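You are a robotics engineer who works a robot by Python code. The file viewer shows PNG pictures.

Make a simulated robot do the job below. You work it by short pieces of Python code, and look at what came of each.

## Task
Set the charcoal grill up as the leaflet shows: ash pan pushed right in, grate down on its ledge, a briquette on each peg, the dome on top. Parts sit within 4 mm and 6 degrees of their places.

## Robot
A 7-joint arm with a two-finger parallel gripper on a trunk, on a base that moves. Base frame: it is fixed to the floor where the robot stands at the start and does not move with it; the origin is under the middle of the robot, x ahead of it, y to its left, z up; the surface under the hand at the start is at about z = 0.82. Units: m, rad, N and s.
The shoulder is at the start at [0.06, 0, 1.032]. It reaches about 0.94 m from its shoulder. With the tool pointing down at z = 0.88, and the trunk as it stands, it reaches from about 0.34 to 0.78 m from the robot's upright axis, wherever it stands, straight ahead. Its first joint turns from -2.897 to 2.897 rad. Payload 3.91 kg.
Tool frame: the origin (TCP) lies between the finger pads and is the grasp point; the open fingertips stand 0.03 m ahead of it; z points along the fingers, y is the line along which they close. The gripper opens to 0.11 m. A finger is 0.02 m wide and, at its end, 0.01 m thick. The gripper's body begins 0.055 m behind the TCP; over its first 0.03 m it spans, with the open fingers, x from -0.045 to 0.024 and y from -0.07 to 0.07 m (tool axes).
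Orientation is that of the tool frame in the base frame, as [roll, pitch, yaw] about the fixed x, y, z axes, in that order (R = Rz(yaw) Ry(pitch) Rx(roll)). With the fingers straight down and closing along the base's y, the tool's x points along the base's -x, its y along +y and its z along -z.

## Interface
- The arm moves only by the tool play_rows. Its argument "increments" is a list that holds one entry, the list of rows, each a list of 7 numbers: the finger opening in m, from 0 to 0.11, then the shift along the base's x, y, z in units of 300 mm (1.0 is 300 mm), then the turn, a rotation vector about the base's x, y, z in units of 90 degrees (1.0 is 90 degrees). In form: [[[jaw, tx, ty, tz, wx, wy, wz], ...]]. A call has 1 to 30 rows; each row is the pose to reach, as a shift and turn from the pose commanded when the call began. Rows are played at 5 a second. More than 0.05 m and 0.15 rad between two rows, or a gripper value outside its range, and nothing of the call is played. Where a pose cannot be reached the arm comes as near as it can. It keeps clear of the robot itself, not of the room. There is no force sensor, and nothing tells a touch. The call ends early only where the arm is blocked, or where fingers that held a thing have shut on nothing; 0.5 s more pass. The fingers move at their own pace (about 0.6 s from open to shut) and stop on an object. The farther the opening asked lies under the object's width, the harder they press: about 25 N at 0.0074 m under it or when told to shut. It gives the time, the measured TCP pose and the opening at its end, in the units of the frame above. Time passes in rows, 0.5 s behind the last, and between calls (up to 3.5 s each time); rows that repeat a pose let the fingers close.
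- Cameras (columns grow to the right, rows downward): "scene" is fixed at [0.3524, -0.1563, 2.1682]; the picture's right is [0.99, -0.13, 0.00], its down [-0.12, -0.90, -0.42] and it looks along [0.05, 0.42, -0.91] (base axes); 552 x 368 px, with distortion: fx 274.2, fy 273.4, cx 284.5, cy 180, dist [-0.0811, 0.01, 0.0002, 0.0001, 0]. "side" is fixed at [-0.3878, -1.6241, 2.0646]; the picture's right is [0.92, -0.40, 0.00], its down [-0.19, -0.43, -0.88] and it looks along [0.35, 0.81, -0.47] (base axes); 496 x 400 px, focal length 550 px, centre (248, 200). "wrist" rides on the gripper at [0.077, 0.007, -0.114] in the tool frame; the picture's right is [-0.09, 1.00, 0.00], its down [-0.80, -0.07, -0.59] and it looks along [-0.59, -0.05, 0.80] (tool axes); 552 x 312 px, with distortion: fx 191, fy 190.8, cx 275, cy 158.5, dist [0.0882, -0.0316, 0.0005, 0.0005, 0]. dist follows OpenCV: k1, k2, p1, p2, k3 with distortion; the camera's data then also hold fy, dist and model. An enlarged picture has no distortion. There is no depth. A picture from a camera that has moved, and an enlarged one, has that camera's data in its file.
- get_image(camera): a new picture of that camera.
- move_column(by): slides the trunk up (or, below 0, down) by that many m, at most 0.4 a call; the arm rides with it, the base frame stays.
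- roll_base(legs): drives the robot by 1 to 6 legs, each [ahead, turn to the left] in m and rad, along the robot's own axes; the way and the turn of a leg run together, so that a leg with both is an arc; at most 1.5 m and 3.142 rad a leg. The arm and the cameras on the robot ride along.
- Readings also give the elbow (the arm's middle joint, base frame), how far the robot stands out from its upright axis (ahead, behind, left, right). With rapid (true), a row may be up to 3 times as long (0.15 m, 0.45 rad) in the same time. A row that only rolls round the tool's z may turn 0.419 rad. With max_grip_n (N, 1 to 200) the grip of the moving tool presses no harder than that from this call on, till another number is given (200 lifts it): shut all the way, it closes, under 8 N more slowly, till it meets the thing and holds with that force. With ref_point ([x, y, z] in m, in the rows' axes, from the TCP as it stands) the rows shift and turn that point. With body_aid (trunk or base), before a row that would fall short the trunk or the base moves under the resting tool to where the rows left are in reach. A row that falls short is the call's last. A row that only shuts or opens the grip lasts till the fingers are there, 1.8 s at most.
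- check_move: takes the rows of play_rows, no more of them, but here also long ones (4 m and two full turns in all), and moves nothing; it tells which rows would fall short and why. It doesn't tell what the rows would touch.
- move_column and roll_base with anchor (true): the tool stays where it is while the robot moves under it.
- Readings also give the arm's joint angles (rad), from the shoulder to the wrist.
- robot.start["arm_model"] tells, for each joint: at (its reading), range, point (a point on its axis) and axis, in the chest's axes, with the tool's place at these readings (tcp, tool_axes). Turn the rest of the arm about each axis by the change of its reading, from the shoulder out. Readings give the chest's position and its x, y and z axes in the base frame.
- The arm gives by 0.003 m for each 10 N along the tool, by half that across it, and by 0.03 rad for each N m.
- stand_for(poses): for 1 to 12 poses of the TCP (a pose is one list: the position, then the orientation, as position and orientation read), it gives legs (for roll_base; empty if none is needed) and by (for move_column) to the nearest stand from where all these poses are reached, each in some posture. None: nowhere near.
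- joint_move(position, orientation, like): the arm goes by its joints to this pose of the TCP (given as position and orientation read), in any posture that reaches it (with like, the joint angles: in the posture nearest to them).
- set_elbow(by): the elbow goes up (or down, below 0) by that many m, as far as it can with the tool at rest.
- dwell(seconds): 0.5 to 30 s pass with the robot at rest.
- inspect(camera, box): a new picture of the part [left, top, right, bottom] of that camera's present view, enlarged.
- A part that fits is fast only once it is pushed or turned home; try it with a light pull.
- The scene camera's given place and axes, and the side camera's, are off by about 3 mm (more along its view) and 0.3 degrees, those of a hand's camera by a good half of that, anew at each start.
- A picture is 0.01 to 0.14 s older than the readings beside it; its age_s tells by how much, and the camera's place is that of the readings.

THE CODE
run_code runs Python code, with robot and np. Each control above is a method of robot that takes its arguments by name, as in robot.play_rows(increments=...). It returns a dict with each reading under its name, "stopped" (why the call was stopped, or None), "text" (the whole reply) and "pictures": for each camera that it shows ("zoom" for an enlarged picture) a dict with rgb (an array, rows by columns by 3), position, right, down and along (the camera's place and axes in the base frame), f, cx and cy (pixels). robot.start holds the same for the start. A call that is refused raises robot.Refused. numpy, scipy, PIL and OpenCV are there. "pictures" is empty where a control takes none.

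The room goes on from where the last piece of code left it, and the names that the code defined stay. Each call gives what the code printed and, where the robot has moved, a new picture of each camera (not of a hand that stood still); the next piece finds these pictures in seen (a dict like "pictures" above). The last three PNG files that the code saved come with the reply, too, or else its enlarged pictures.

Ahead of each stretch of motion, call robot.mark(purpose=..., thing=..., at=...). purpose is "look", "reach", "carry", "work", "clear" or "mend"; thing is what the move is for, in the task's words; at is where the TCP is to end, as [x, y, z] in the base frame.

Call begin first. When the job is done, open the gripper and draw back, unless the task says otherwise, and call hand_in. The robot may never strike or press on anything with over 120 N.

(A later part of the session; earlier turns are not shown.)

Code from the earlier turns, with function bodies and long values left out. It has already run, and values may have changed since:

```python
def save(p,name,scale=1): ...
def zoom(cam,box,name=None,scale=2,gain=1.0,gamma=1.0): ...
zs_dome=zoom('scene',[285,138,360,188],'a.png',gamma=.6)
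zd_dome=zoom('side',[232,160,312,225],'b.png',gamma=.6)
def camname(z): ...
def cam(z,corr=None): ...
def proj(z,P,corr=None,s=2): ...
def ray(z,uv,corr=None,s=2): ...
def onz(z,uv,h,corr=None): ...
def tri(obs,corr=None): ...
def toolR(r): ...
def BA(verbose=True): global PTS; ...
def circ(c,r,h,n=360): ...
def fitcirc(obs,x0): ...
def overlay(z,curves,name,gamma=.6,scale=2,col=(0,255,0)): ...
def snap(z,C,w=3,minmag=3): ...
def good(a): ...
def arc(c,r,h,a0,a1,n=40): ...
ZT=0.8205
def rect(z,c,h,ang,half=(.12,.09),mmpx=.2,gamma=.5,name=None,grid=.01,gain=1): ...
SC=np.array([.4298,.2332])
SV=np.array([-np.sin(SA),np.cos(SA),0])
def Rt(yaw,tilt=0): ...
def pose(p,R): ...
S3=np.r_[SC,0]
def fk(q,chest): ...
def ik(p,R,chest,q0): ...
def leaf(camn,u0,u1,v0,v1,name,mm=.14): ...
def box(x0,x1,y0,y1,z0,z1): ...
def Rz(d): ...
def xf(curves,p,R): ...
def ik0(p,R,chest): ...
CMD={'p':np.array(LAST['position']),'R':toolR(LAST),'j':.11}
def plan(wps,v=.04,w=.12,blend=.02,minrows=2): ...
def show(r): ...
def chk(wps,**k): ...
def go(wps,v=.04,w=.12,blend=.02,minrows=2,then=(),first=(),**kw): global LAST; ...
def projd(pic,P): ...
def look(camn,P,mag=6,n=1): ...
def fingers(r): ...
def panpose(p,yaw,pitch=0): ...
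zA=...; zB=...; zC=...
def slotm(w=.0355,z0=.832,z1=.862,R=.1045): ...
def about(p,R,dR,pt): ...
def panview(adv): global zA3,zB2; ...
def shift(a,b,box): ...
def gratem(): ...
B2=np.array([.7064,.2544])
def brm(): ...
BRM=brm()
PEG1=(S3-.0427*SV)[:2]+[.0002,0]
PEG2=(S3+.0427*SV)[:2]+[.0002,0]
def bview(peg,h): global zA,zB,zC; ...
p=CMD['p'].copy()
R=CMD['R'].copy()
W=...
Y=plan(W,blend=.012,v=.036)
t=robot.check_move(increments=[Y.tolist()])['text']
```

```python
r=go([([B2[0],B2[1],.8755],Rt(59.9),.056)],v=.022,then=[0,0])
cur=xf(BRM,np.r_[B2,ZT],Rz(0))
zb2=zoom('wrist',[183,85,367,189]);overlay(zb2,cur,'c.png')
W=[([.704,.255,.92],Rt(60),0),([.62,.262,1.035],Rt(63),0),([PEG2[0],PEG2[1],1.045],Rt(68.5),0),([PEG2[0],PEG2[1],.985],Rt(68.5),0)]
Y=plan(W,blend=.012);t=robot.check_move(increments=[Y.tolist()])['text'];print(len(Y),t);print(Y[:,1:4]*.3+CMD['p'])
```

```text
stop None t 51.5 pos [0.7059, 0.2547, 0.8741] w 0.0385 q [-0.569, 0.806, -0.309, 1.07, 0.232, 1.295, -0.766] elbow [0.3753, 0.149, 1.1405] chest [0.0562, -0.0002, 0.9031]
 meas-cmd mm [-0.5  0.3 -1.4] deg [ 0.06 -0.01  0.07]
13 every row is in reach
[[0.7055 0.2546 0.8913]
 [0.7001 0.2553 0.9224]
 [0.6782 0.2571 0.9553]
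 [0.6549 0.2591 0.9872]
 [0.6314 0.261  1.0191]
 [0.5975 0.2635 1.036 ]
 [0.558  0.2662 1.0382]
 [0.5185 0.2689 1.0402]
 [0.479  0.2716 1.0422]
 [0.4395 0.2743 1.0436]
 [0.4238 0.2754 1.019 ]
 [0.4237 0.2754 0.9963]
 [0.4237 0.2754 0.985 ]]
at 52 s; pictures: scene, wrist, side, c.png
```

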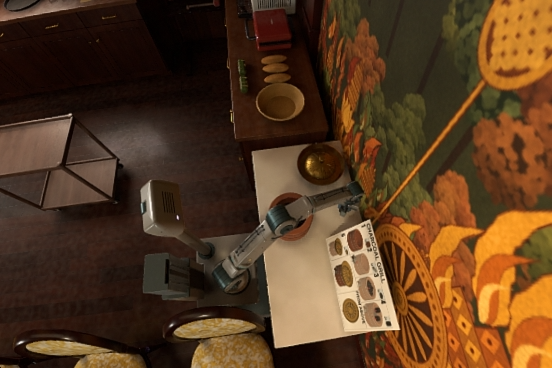

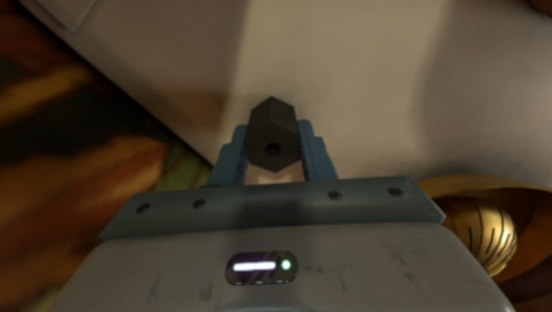

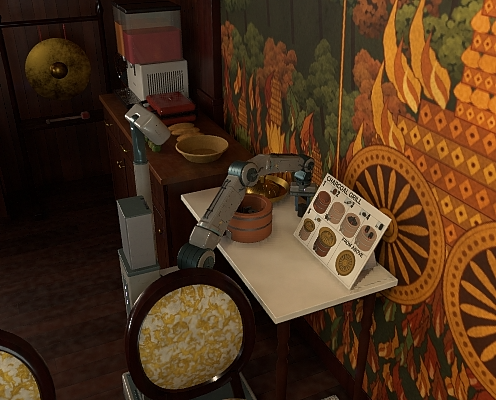

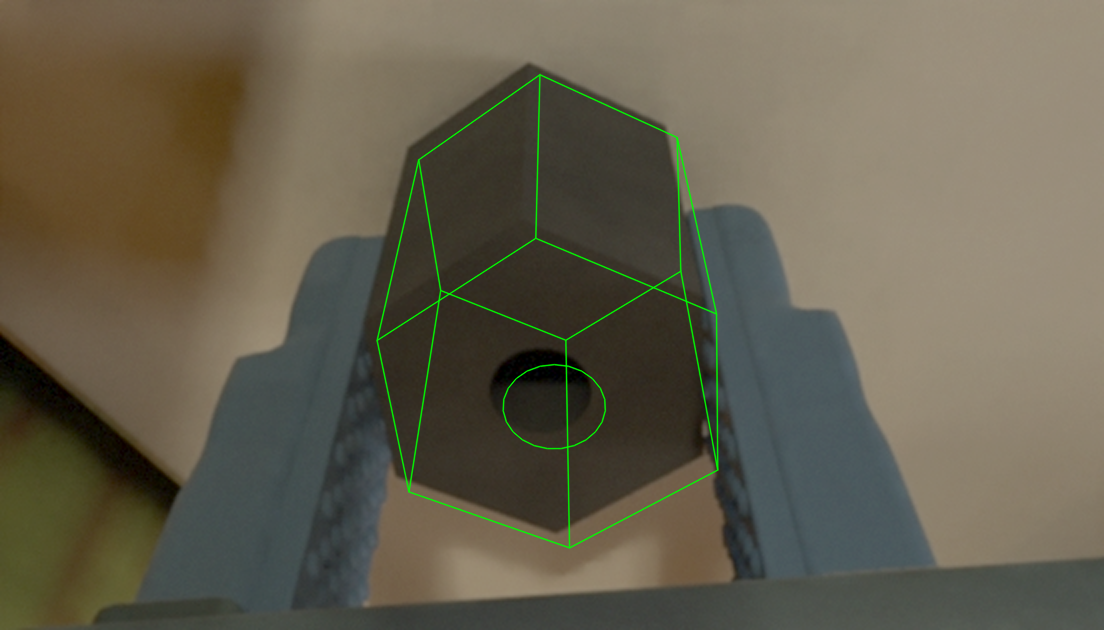

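```python
robot.mark(purpose='carry',thing='briquette',at=[PEG2[0],PEG2[1],.9365])
r=go(W,blend=.012)
bview(PEG2,.9305)
cur=xf(BRM,np.r_[PEG2,.9305],Rz(8.5))+xf(BRM[1:3],np.r_[PEG1,.882],Rz(8.5))+[circ(SC,.0806,.9502)]
overlay(zA,cur,'a.png',gamma=.45);overlay(zB,cur,'b.png',gamma=.45);overlay(zC,cur,'c.png',gamma=.45);
```

```text
stop None t 54.6 pos [0.424, 0.2757, 0.9861] w 0.0385 q [-0.899, 0.094, -0.175, 1.833, 0.021, 1.215, -0.48] elbow [0.1645, 0.0497, 1.2789] chest [0.0562, -0.0001, 0.9031]
 meas-cmd mm [0.3 0.3 1.1] deg [ 0.18  0.15 -0.28]
at 55 s; pictures: scene, wrist, side, a.png, b.png, c.png
```

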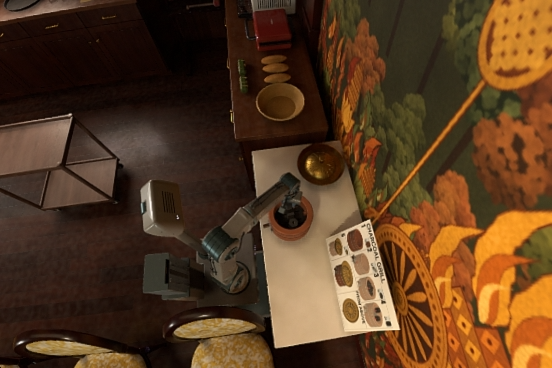

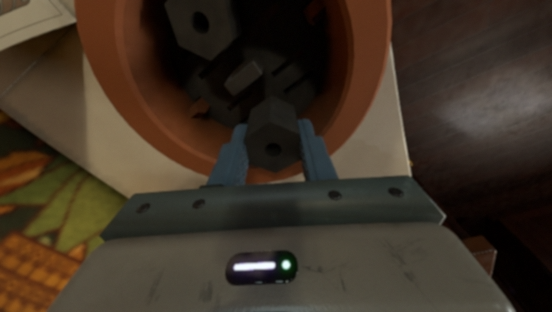

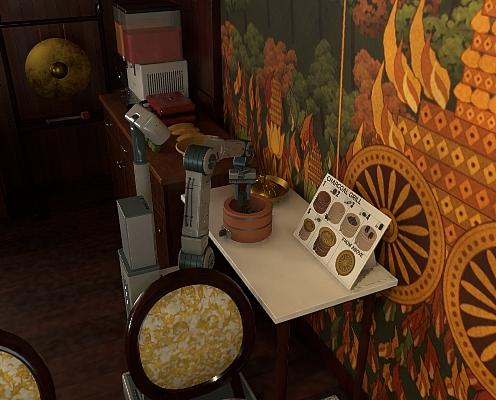

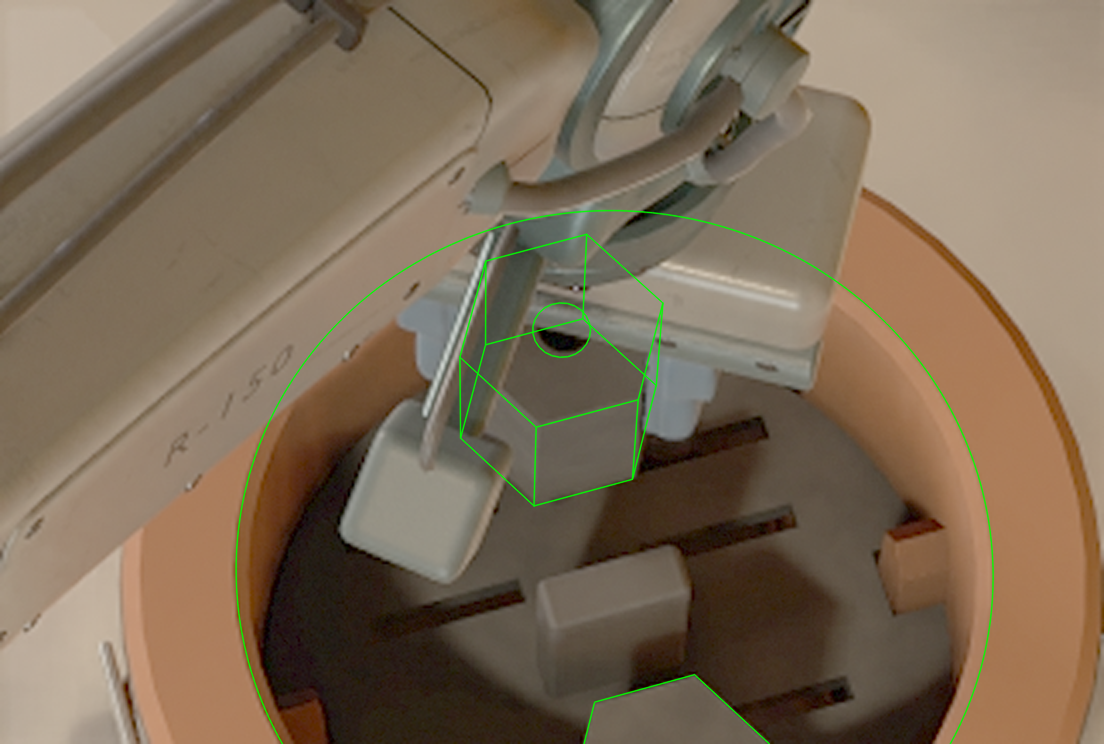

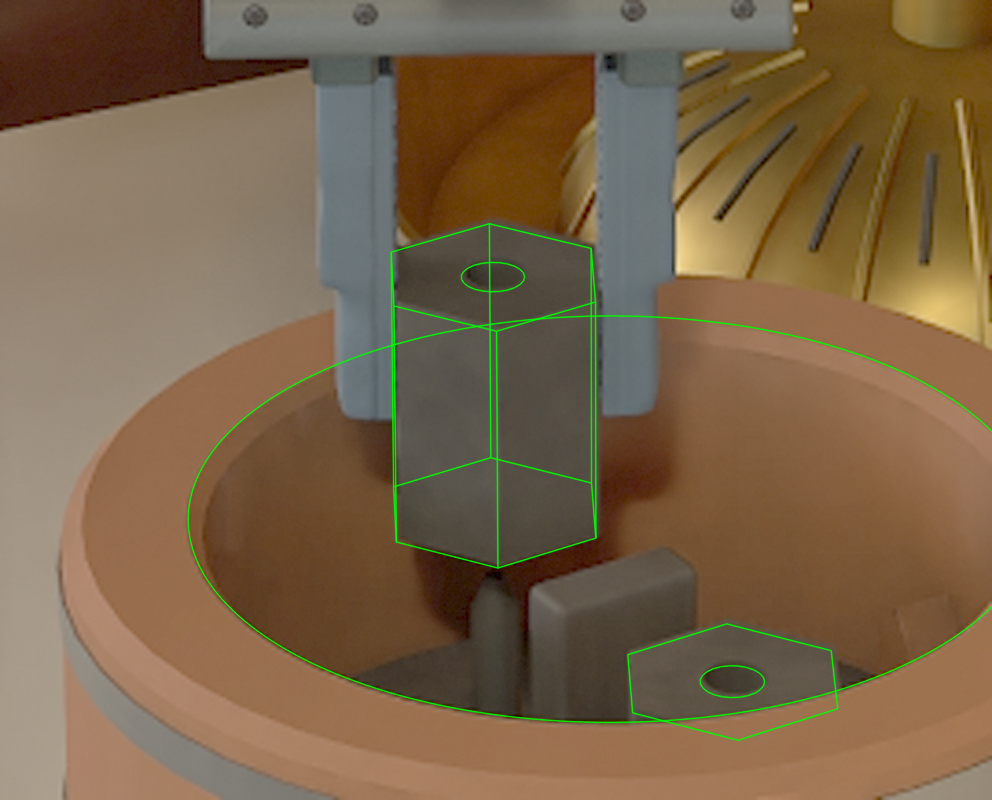

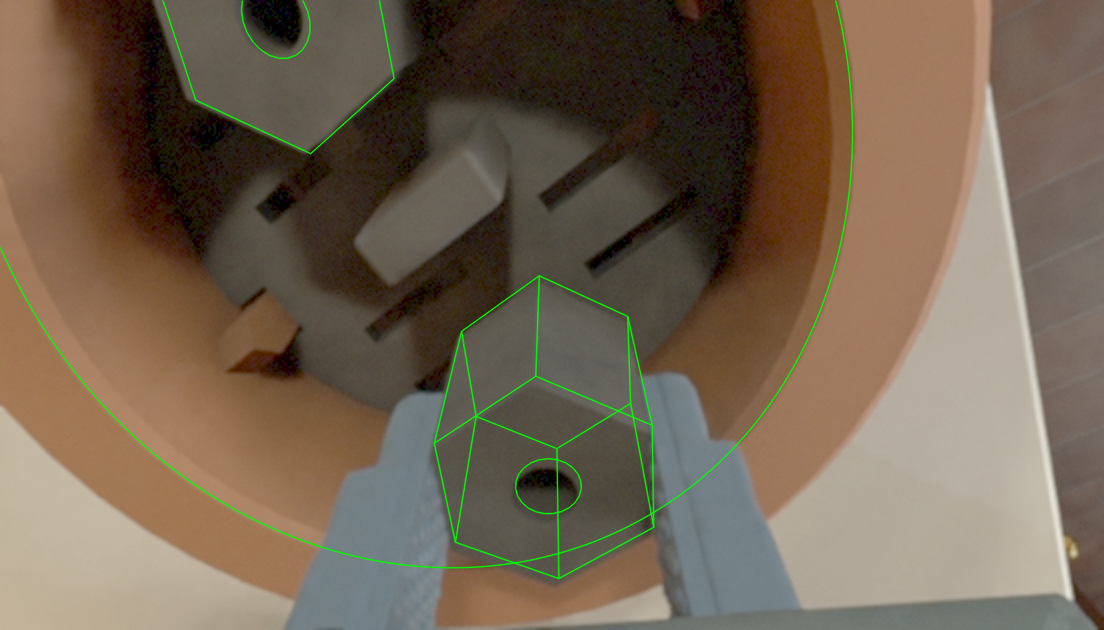

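```python
p=CMD['p']+[-.0007,-.0005,0]
r=go([(p+[0,0,-.005],CMD['R'],0),(p+[0,0,-.0503],CMD['R'],0)],v=.01,blend=.001)
bview(PEG2,.882)
print('dome rim',fitcirc([(zs_dome,[(175,380),(520,87),(877,405),(540,703),(270,172),(770,190),(280,597),(780,618)]),(zd_dome,[(53,325),(717,335),(150,216),(600,221),(560,459),(680,398)])],[.634,.517,.125,.86]))
print('dome floor',fitcirc([(zs_dome,[(215,410),(520,158),(818,430)]),(zd_dome,[(92,378),(671,385),(620,316)])],[.634,.517,.11,.83]))
print('knob cap',fitcirc([(zs_dome,[(499,305),(585,306),(541,266),(541,346)]),(zd_dome,[(345,188),(427,189),(386,168),(386,206)])],[.634,.517,.015,.92]))
zdm=look('side',[.634,.517,.86],7,3);overlay(zdm,[circ([.634,.5167],.075,ZT)],'c.png');
```

```text
stop None t 56.4 pos [0.4235, 0.2739, 0.9381] w 0.0385 q [-0.888, 0.129, -0.166, 1.934, 0.028, 1.079, -0.487] elbow [0.1761, 0.0633, 1.275] chest [0.0559, -0.0003, 0.9032]
 meas-cmd mm [ 0.5 -1.   3.4] deg [ 0.25  0.   -0.28]
dome rim (array([0.6346, 0.5171, 0.1295, 0.8611]), array([-0.3, -0.6,  0.7, -0.1, -0.7, -1.3, -1.8, -0.1,  0.1,  1.3,  3.4, -1.7,  1.2, -0. ]))
dome floor (array([0.6347, 0.5176, 0.1138, 0.8339]), array([-0.8, -0.2, -0.1,  0.9,  0.2, -0. ]))
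knob cap (array([0.6341, 0.5161, 0.0162, 0.9209]), array([-0.4, -1.2,  0.3,  0.1, -0.6,  0.2,  0.8,  0.9]))
at 56 s; pictures: scene, wrist, side, a.png, b.png, c.png
```

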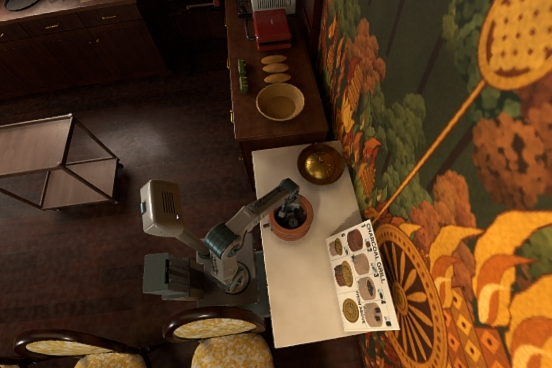

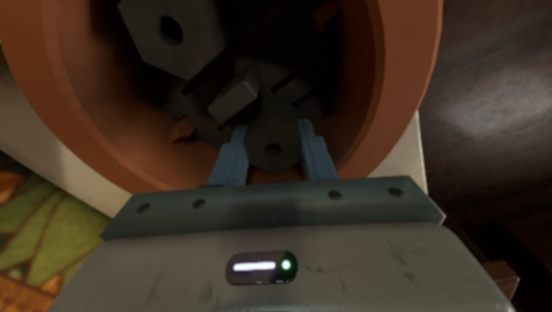

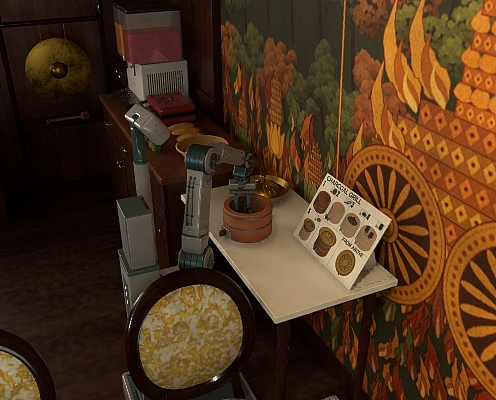

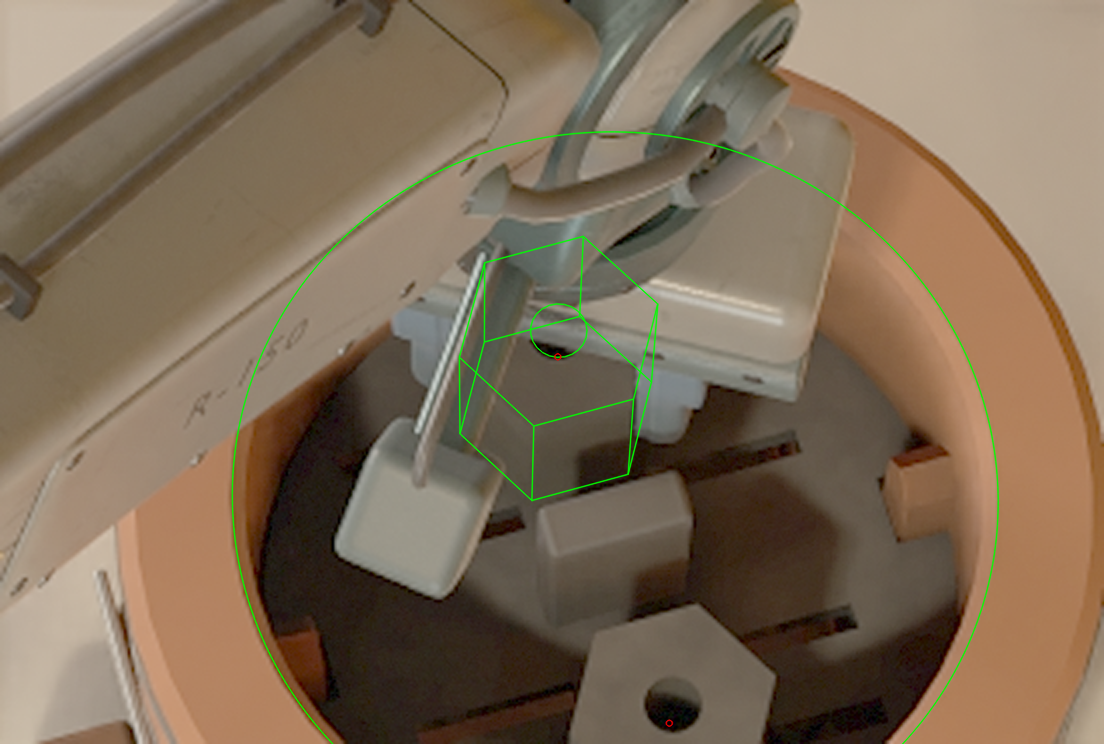

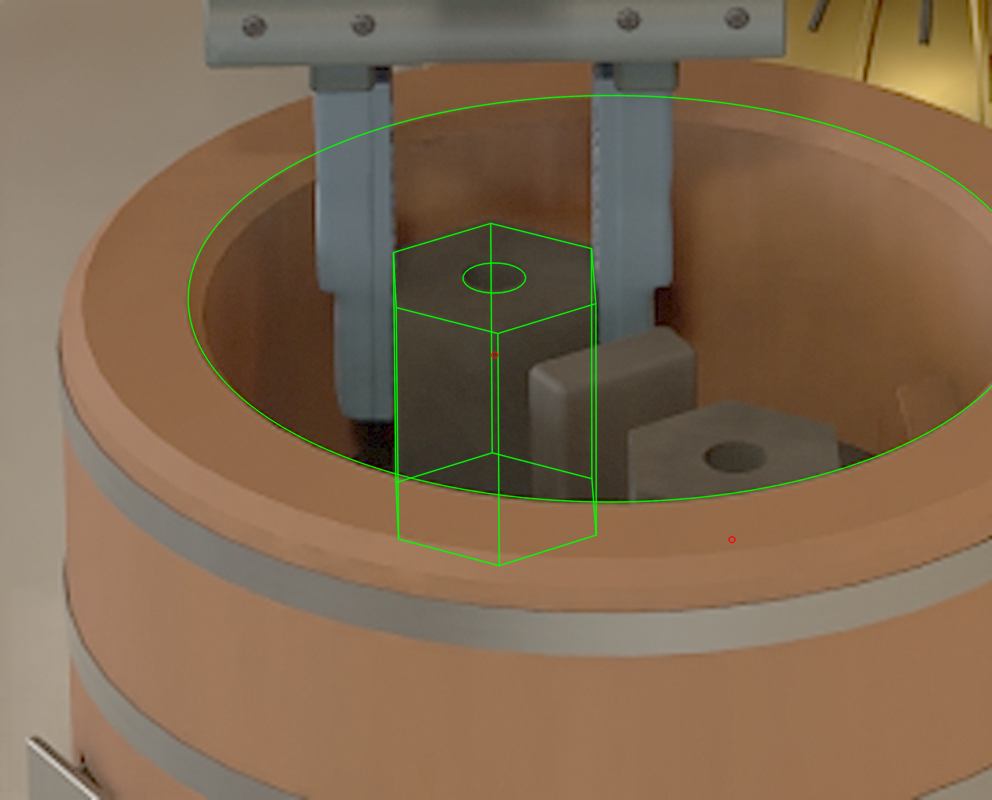

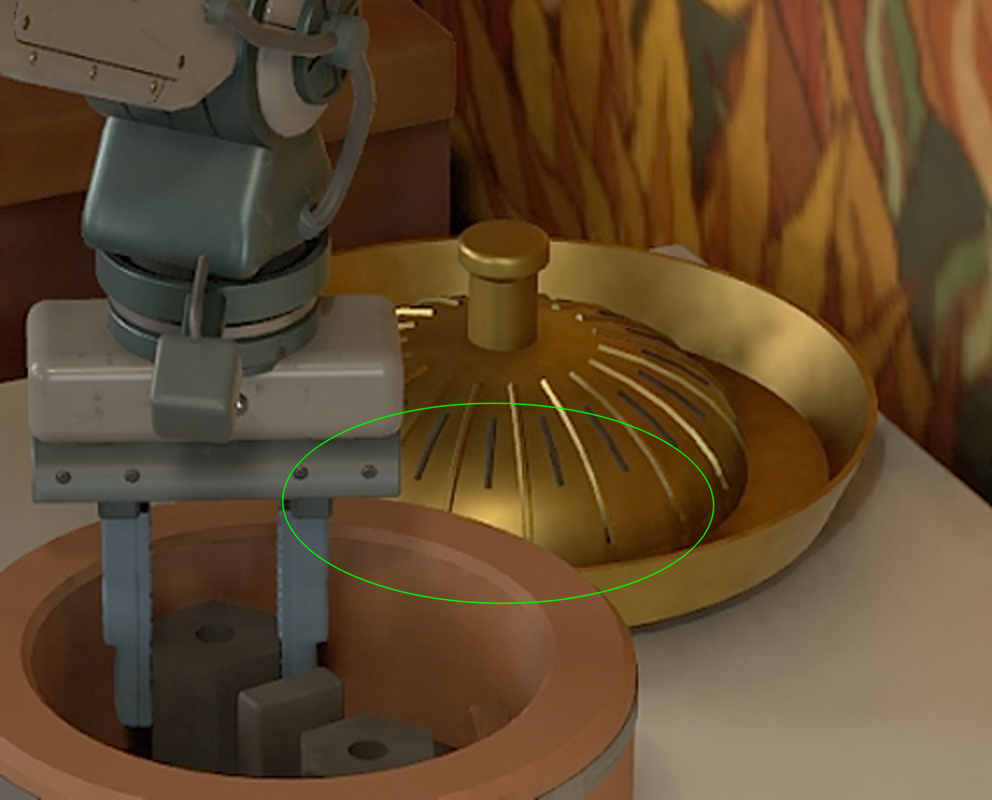

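```python
DC=np.array([.6343,.5167])
rect(zs_dome,DC,.872,0,half=(.1,.1),mmpx=.25,name='a.png',gamma=.6)
leaf('scene',.26,.42,.165,.30,'b.png',.18)
an=[np.degrees(np.arctan2(*(onz(zs_dome,u,.872)[:2]-DC)[::-1])) for u in [(532,517),(475,507),(589,510),(366,343),(687,351),(367,393),(689,401),(522,232)]]
print(np.round(an,1),np.round(np.mod(an,18),1))
DR=Rt(45,16);DG=np.r_[DC,.918]-DR[:,2]*.008
p=CMD['p'].copy();R=CMD['R'].copy()
W=[(p+[0,0,.06],R,.0455),(p+[0.002,.002,.09],R,.0455),([.56,.44,1.02],Rt(48,13),.06),(DG-DR[:,2]*.04,DR,.06)]
CMD['j']=.0455
Y=plan(W,blend=.012,v=.036);t=robot.check_move(increments=[Y.tolist()])['text'];print(len(Y),t)
W2=W+[(DG,DR,.06),(DG+[-.005,-.005,.04],DR,.06),(DG+[-.055,-.07,.165],DR,.06),(np.r_[SC,1.085],Rt(53,16),.06)]
Y=plan(W2,blend=.001,v=.045);print(len(Y),robot.check_move(increments=[Y.tolist()])['text'])
for w in W2[3:]:
    q,e=ik0(np.array(w[0]),w[1],np.array([.056,0,.903]));print(np.round(q,2),e,fk(q,np.array([.056,0,.903]))[2][3])
```

```text
[ -98.7 -118.6  -78.8  161.7    0.3 -178.1  -19.7   81.2] [ 9.3  7.4 11.2 17.7  0.3  1.9 16.3  9.2]
14 every row is in reach
23 every row is in reach
[-0.78  0.86  0.    0.71  0.    1.29 -0.  ] 5.671872340190454e-06 [0.3373 0.2204 1.1226]
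[-0.78  0.9   0.    0.74  0.    1.22 -0.  ] 5.242279386046107e-06 [0.3438 0.2268 1.1089]
[-0.78  0.88  0.    0.66  0.    1.32 -0.  ] 6.523271844131526e-06 [0.3409 0.2239 1.1152]
[-0.77  0.6   0.    0.82  0.01  1.45 -0.02] 4.363931281078604e-06 [0.2929 0.1698 1.1957]
[-0.59 -0.14 -0.    1.82  0.1   1.19 -0.36] 1.6120305188963734e-06 [ 0.1038 -0.0084  1.2846]
at 56 s; pictures: scene, wrist, side, a.png, b.png
```

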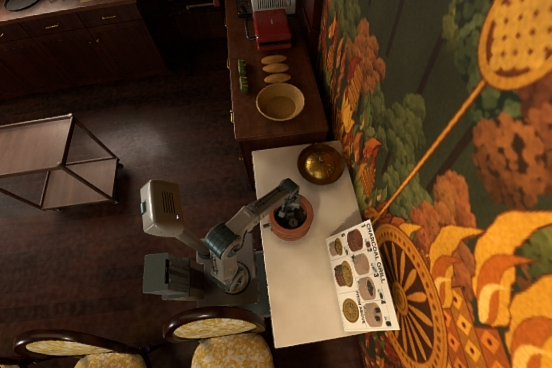

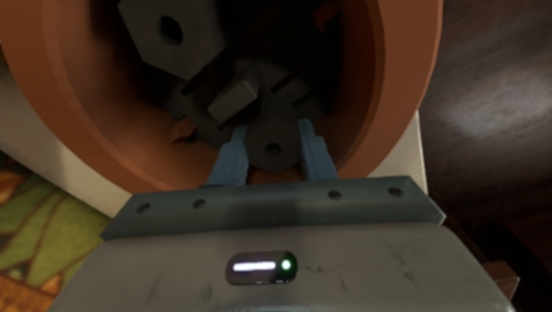

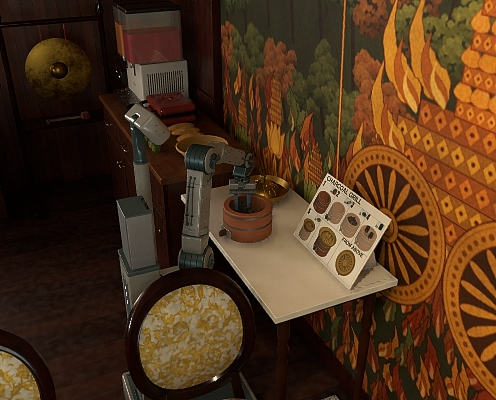

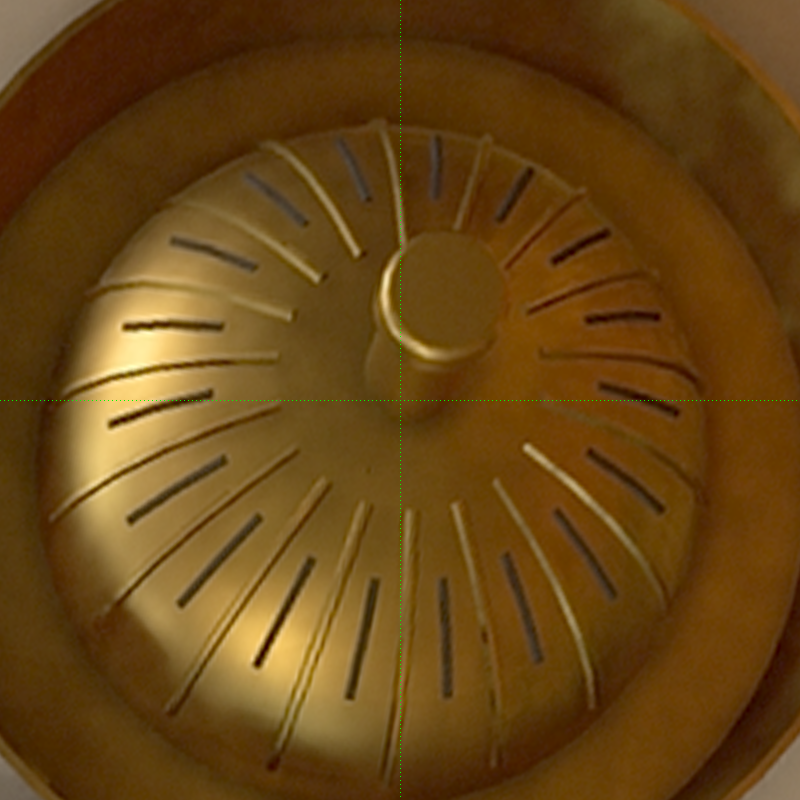

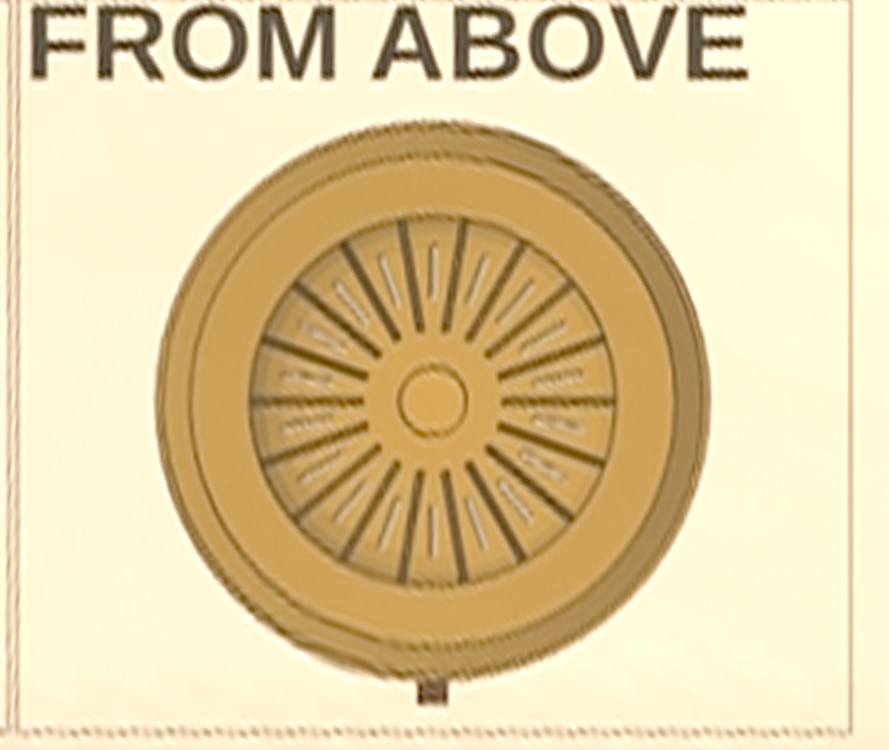

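```python
robot.mark(purpose='clear',thing='briquette',at=(p+[0,0,.09]).tolist())
r=robot.play_rows(increments=[[[.0455,0,0,0,0,0,0]]]);print(r['gripper_width'])
robot.mark(purpose='reach',thing='dome',at=DG.tolist())
r=go(W,blend=.012,v=.036)
DM=[circ([0,0],.1295,.0406),circ([0,0],.1138,.0134),circ([0,0],.016,.1004),circ([0,0],.016,.094)]
cur=xf(DM,np.r_[DC,ZT],np.eye(3))+fingers(r)+xf(BRM[1:3],np.r_[PEG1,.882],Rz(8.5))+xf(BRM[1:3],np.r_[PEG2,.882],Rz(8.5))
overlay(look('scene',np.r_[SC,.9],8,3),cur,'a.png',gamma=.45)
overlay(look('side',[.53,.37,.92],7),cur,'b.png');overlay(look('wrist',np.r_[DC,.9],2),cur,'c.png');
```

```text
0.0456
stop None t 60.3 pos [0.6228, 0.5054, 0.9645] w 0.0597 q [-0.874, 0.86, -0.229, 0.723, 0.192, 1.293, -0.066] elbow [0.326, 0.2342, 1.1222] chest [0.0561, -0.0001, 0.9039]
 meas-cmd mm [-2.1 -1.9  0.4] deg [ 0.01  0.03 -0.15]
at 60 s; pictures: scene, wrist, side, a.png, b.png, c.png
```

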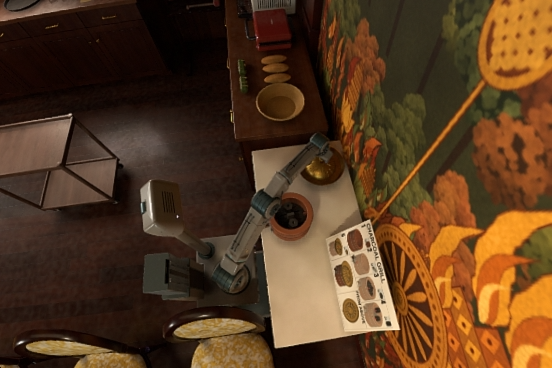

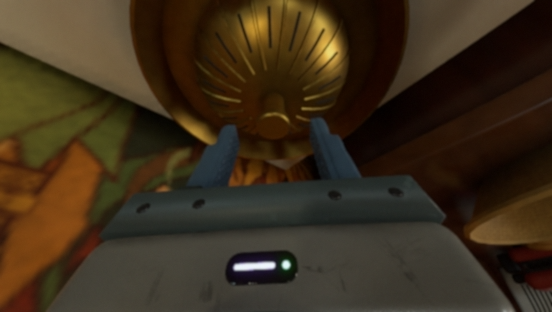

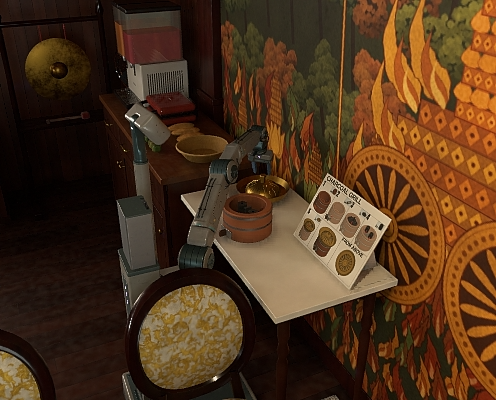

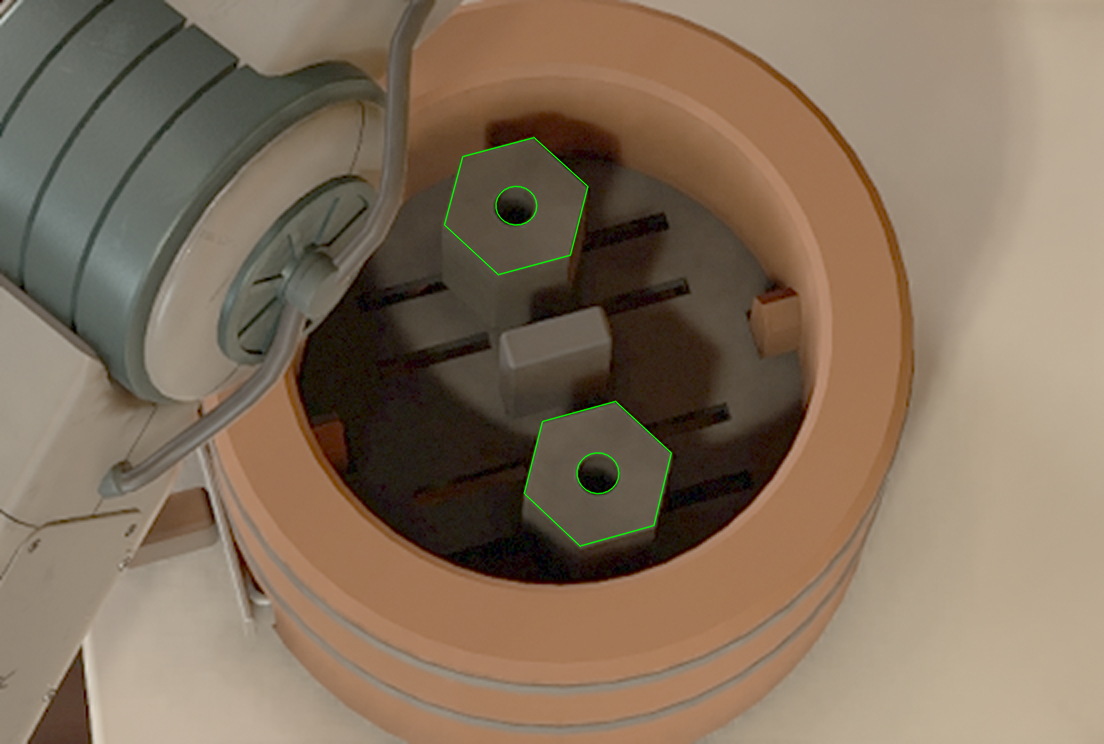

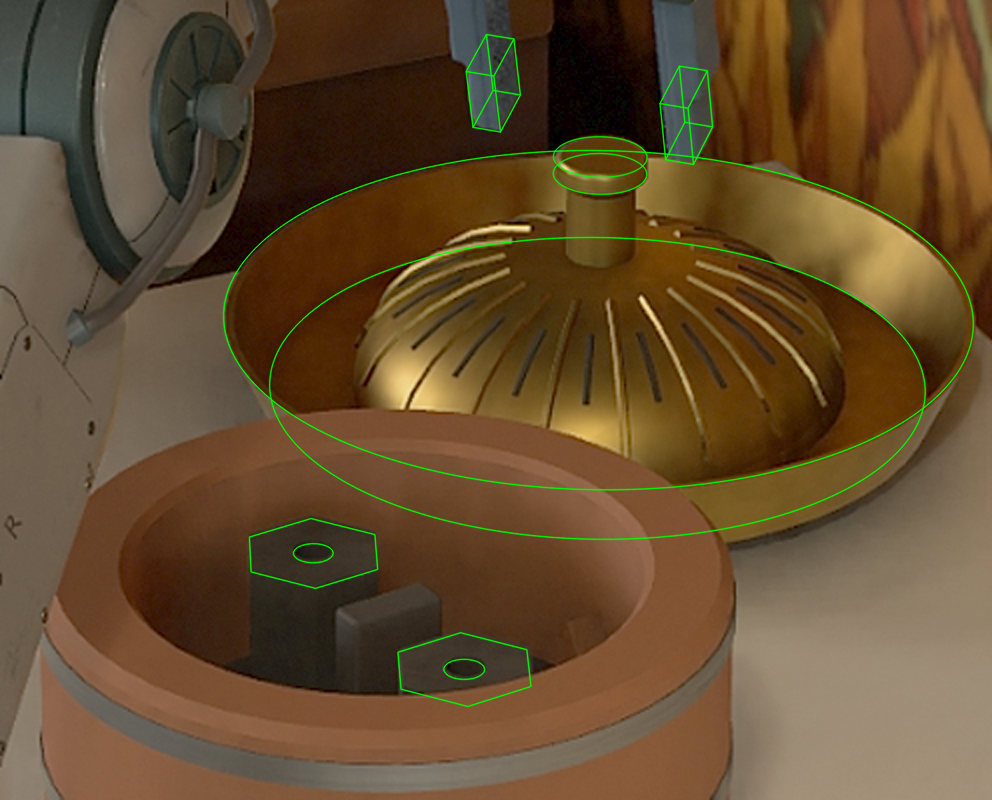

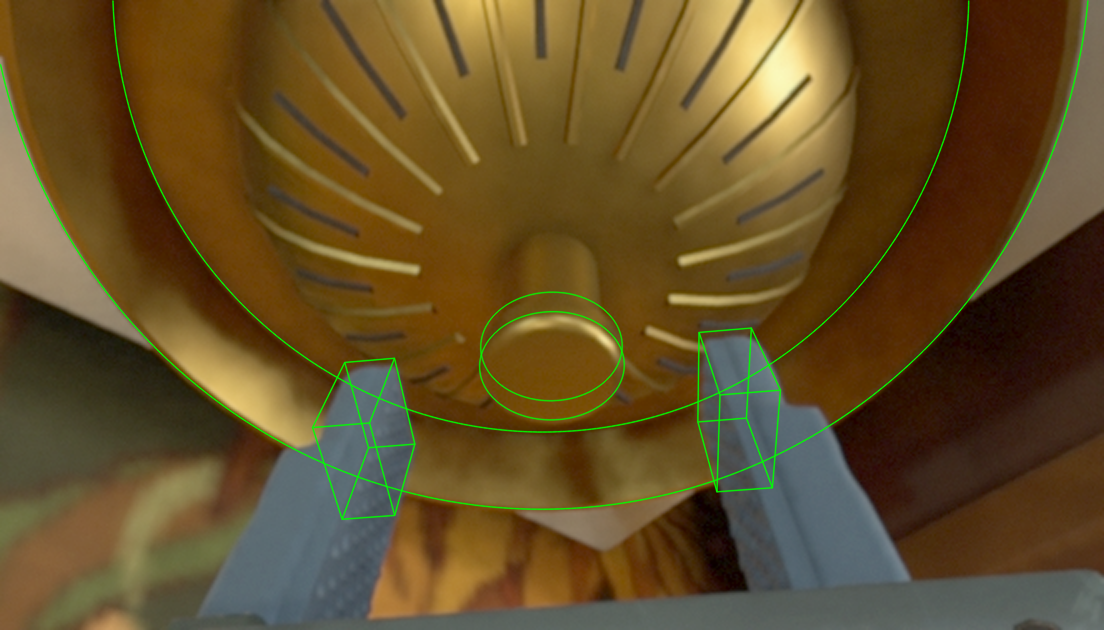

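```python
CMD['p']=CMD['p']+[-.0013,-.0013,.0003]
r=go([(DG,DR,.054)],v=.022,then=[0,0],max_grip_n=200)
cur=xf(DM,np.r_[DC,ZT],np.eye(3))+fingers(r)
overlay(look('side',np.r_[DC,.88],8),cur,'b.png');zdw=zoom('wrist',[100,0,450,198]);overlay(zdw,cur,'c.png')
DREL=DG-np.r_[DC,ZT]
def dpose(p,turn): return np.array(p)+Rz(turn)@DREL,Rz(turn)@DR
W=[(*dpose(np.r_[DC-.004,.86],0),0),(*dpose(np.r_[DC-[.05,.068],.985],2),0),(*dpose(np.r_[SC+[.015,.02],.988],7),0),(*dpose(np.r_[SC,.961],7.3),0)]
Y=plan(W,blend=.015,v=.03);t=robot.check_move(increments=[Y.tolist()])['text'];print(len(Y),t)
Q=Y[:,1:4]*.3+np.r_[DC,ZT];print(np.c_[Q,np.linalg.norm(Q[:,:2]-SC,axis=1)-.235])
```

```text
stop None t 62.2 pos [0.6343, 0.518, 0.9254] w 0.0313 q [-0.869, 0.925, -0.22, 0.707, 0.194, 1.244, -0.065] elbow [0.3353, 0.2392, 1.1012] chest [0.0561, -0.0002, 0.9039]
 meas-cmd mm [ 1.6  2.9 -0.3] deg [-0.07 -0.05 -0.19]
18 every row is in reach
[[ 0.6331  0.5155  0.8319  0.1129]
 [ 0.63    0.512   0.8543  0.1082]
 [ 0.6228  0.5022  0.8802  0.096 ]
 [ 0.6139  0.4898  0.9046  0.0808]
 [ 0.605   0.4774  0.9289  0.0655]
 [ 0.596   0.4649  0.9532  0.0502]
 [ 0.586   0.4509  0.976   0.0329]
 [ 0.5705  0.4292  0.985   0.0063]
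 [ 0.5538  0.4058  0.9857 -0.0224]
 [ 0.5372  0.3824  0.986  -0.0511]
 [ 0.5205  0.359   0.9864 -0.0799]
 [ 0.5039  0.3357  0.9867 -0.1086]
 [ 0.4872  0.3123  0.9871 -0.1373]
 [ 0.4705  0.2889  0.9874 -0.166 ]
 [ 0.4539  0.2655  0.9869 -0.1947]
 [ 0.4406  0.2472  0.9781 -0.2173]
 [ 0.4334  0.2375  0.9669 -0.2294]
 [ 0.43    0.233   0.961  -0.2347]]
at 62 s; pictures: scene, wrist, side, b.png, c.png
```

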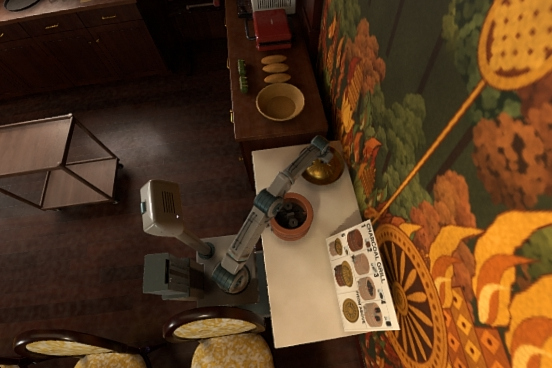

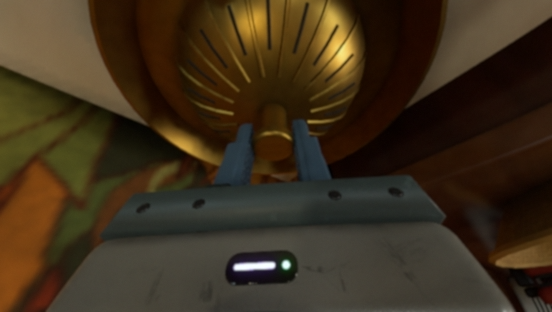

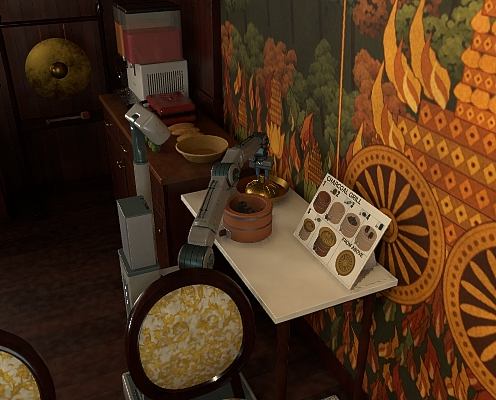

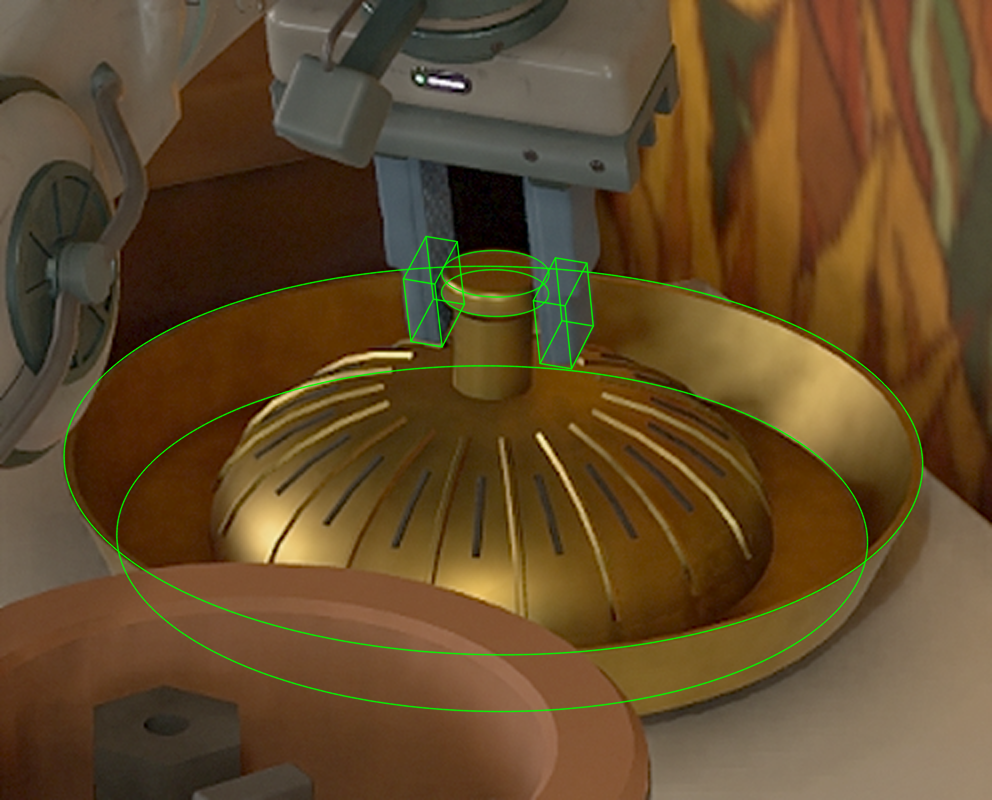

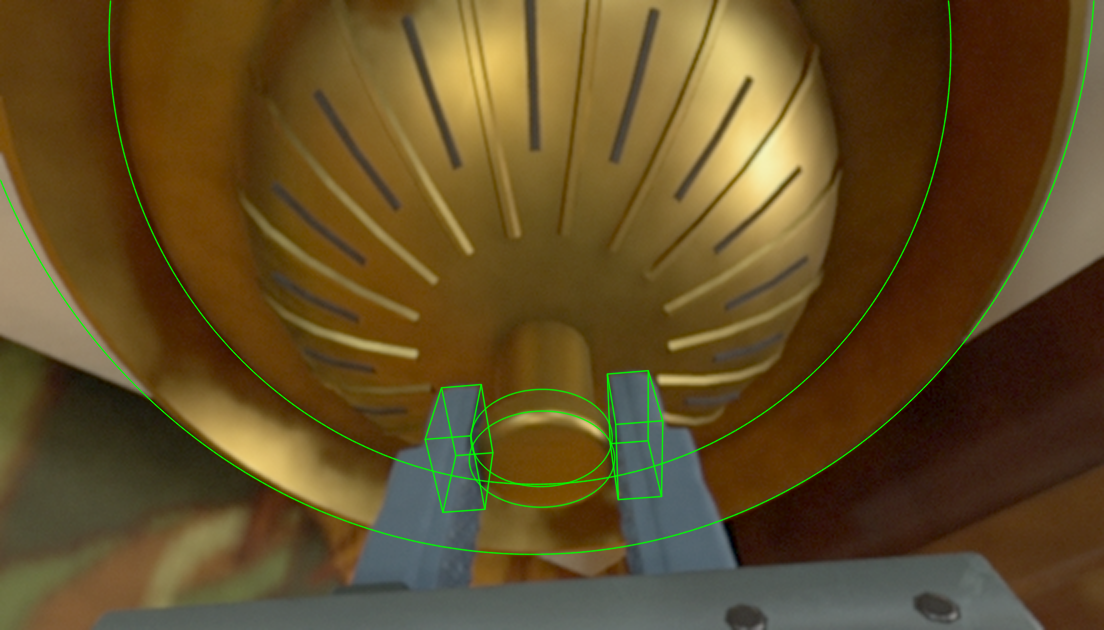

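```python
robot.mark(purpose='carry',thing='dome',at=dpose(np.r_[SC,.94],7.3)[0].tolist())
r=go(W,blend=.015,v=.03)
def dview(h):
    global zA,zB,zC
    cur=xf(DM,np.r_[SC,h],np.eye(3))
    c=np.r_[SC,h+.03]
    zA=look('scene',c,6,3);zB=look('side',c,7,3);zC=zoom('wrist',[100,0,450,198])
    overlay(zA,cur,'a.png',gamma=.5);overlay(zB,cur,'b.png',gamma=.5);overlay(zC,cur,'c.png',gamma=.6)
dview(.961)
```

```text
stop None t 66.2 pos [0.4313, 0.2321, 1.0654] w 0.0313 q [-0.892, -0.141, -0.253, 1.876, 0.042, 1.129, -0.295] elbow [0.1132, -0.0209, 1.2846] chest [0.0563, -0.0002, 0.9034]
 meas-cmd mm [ 2.8  0.6 -0.8] deg [ 0.05 -0.29 -0.07]
at 66 s; pictures: scene, wrist, side, a.png, b.png, c.png
```

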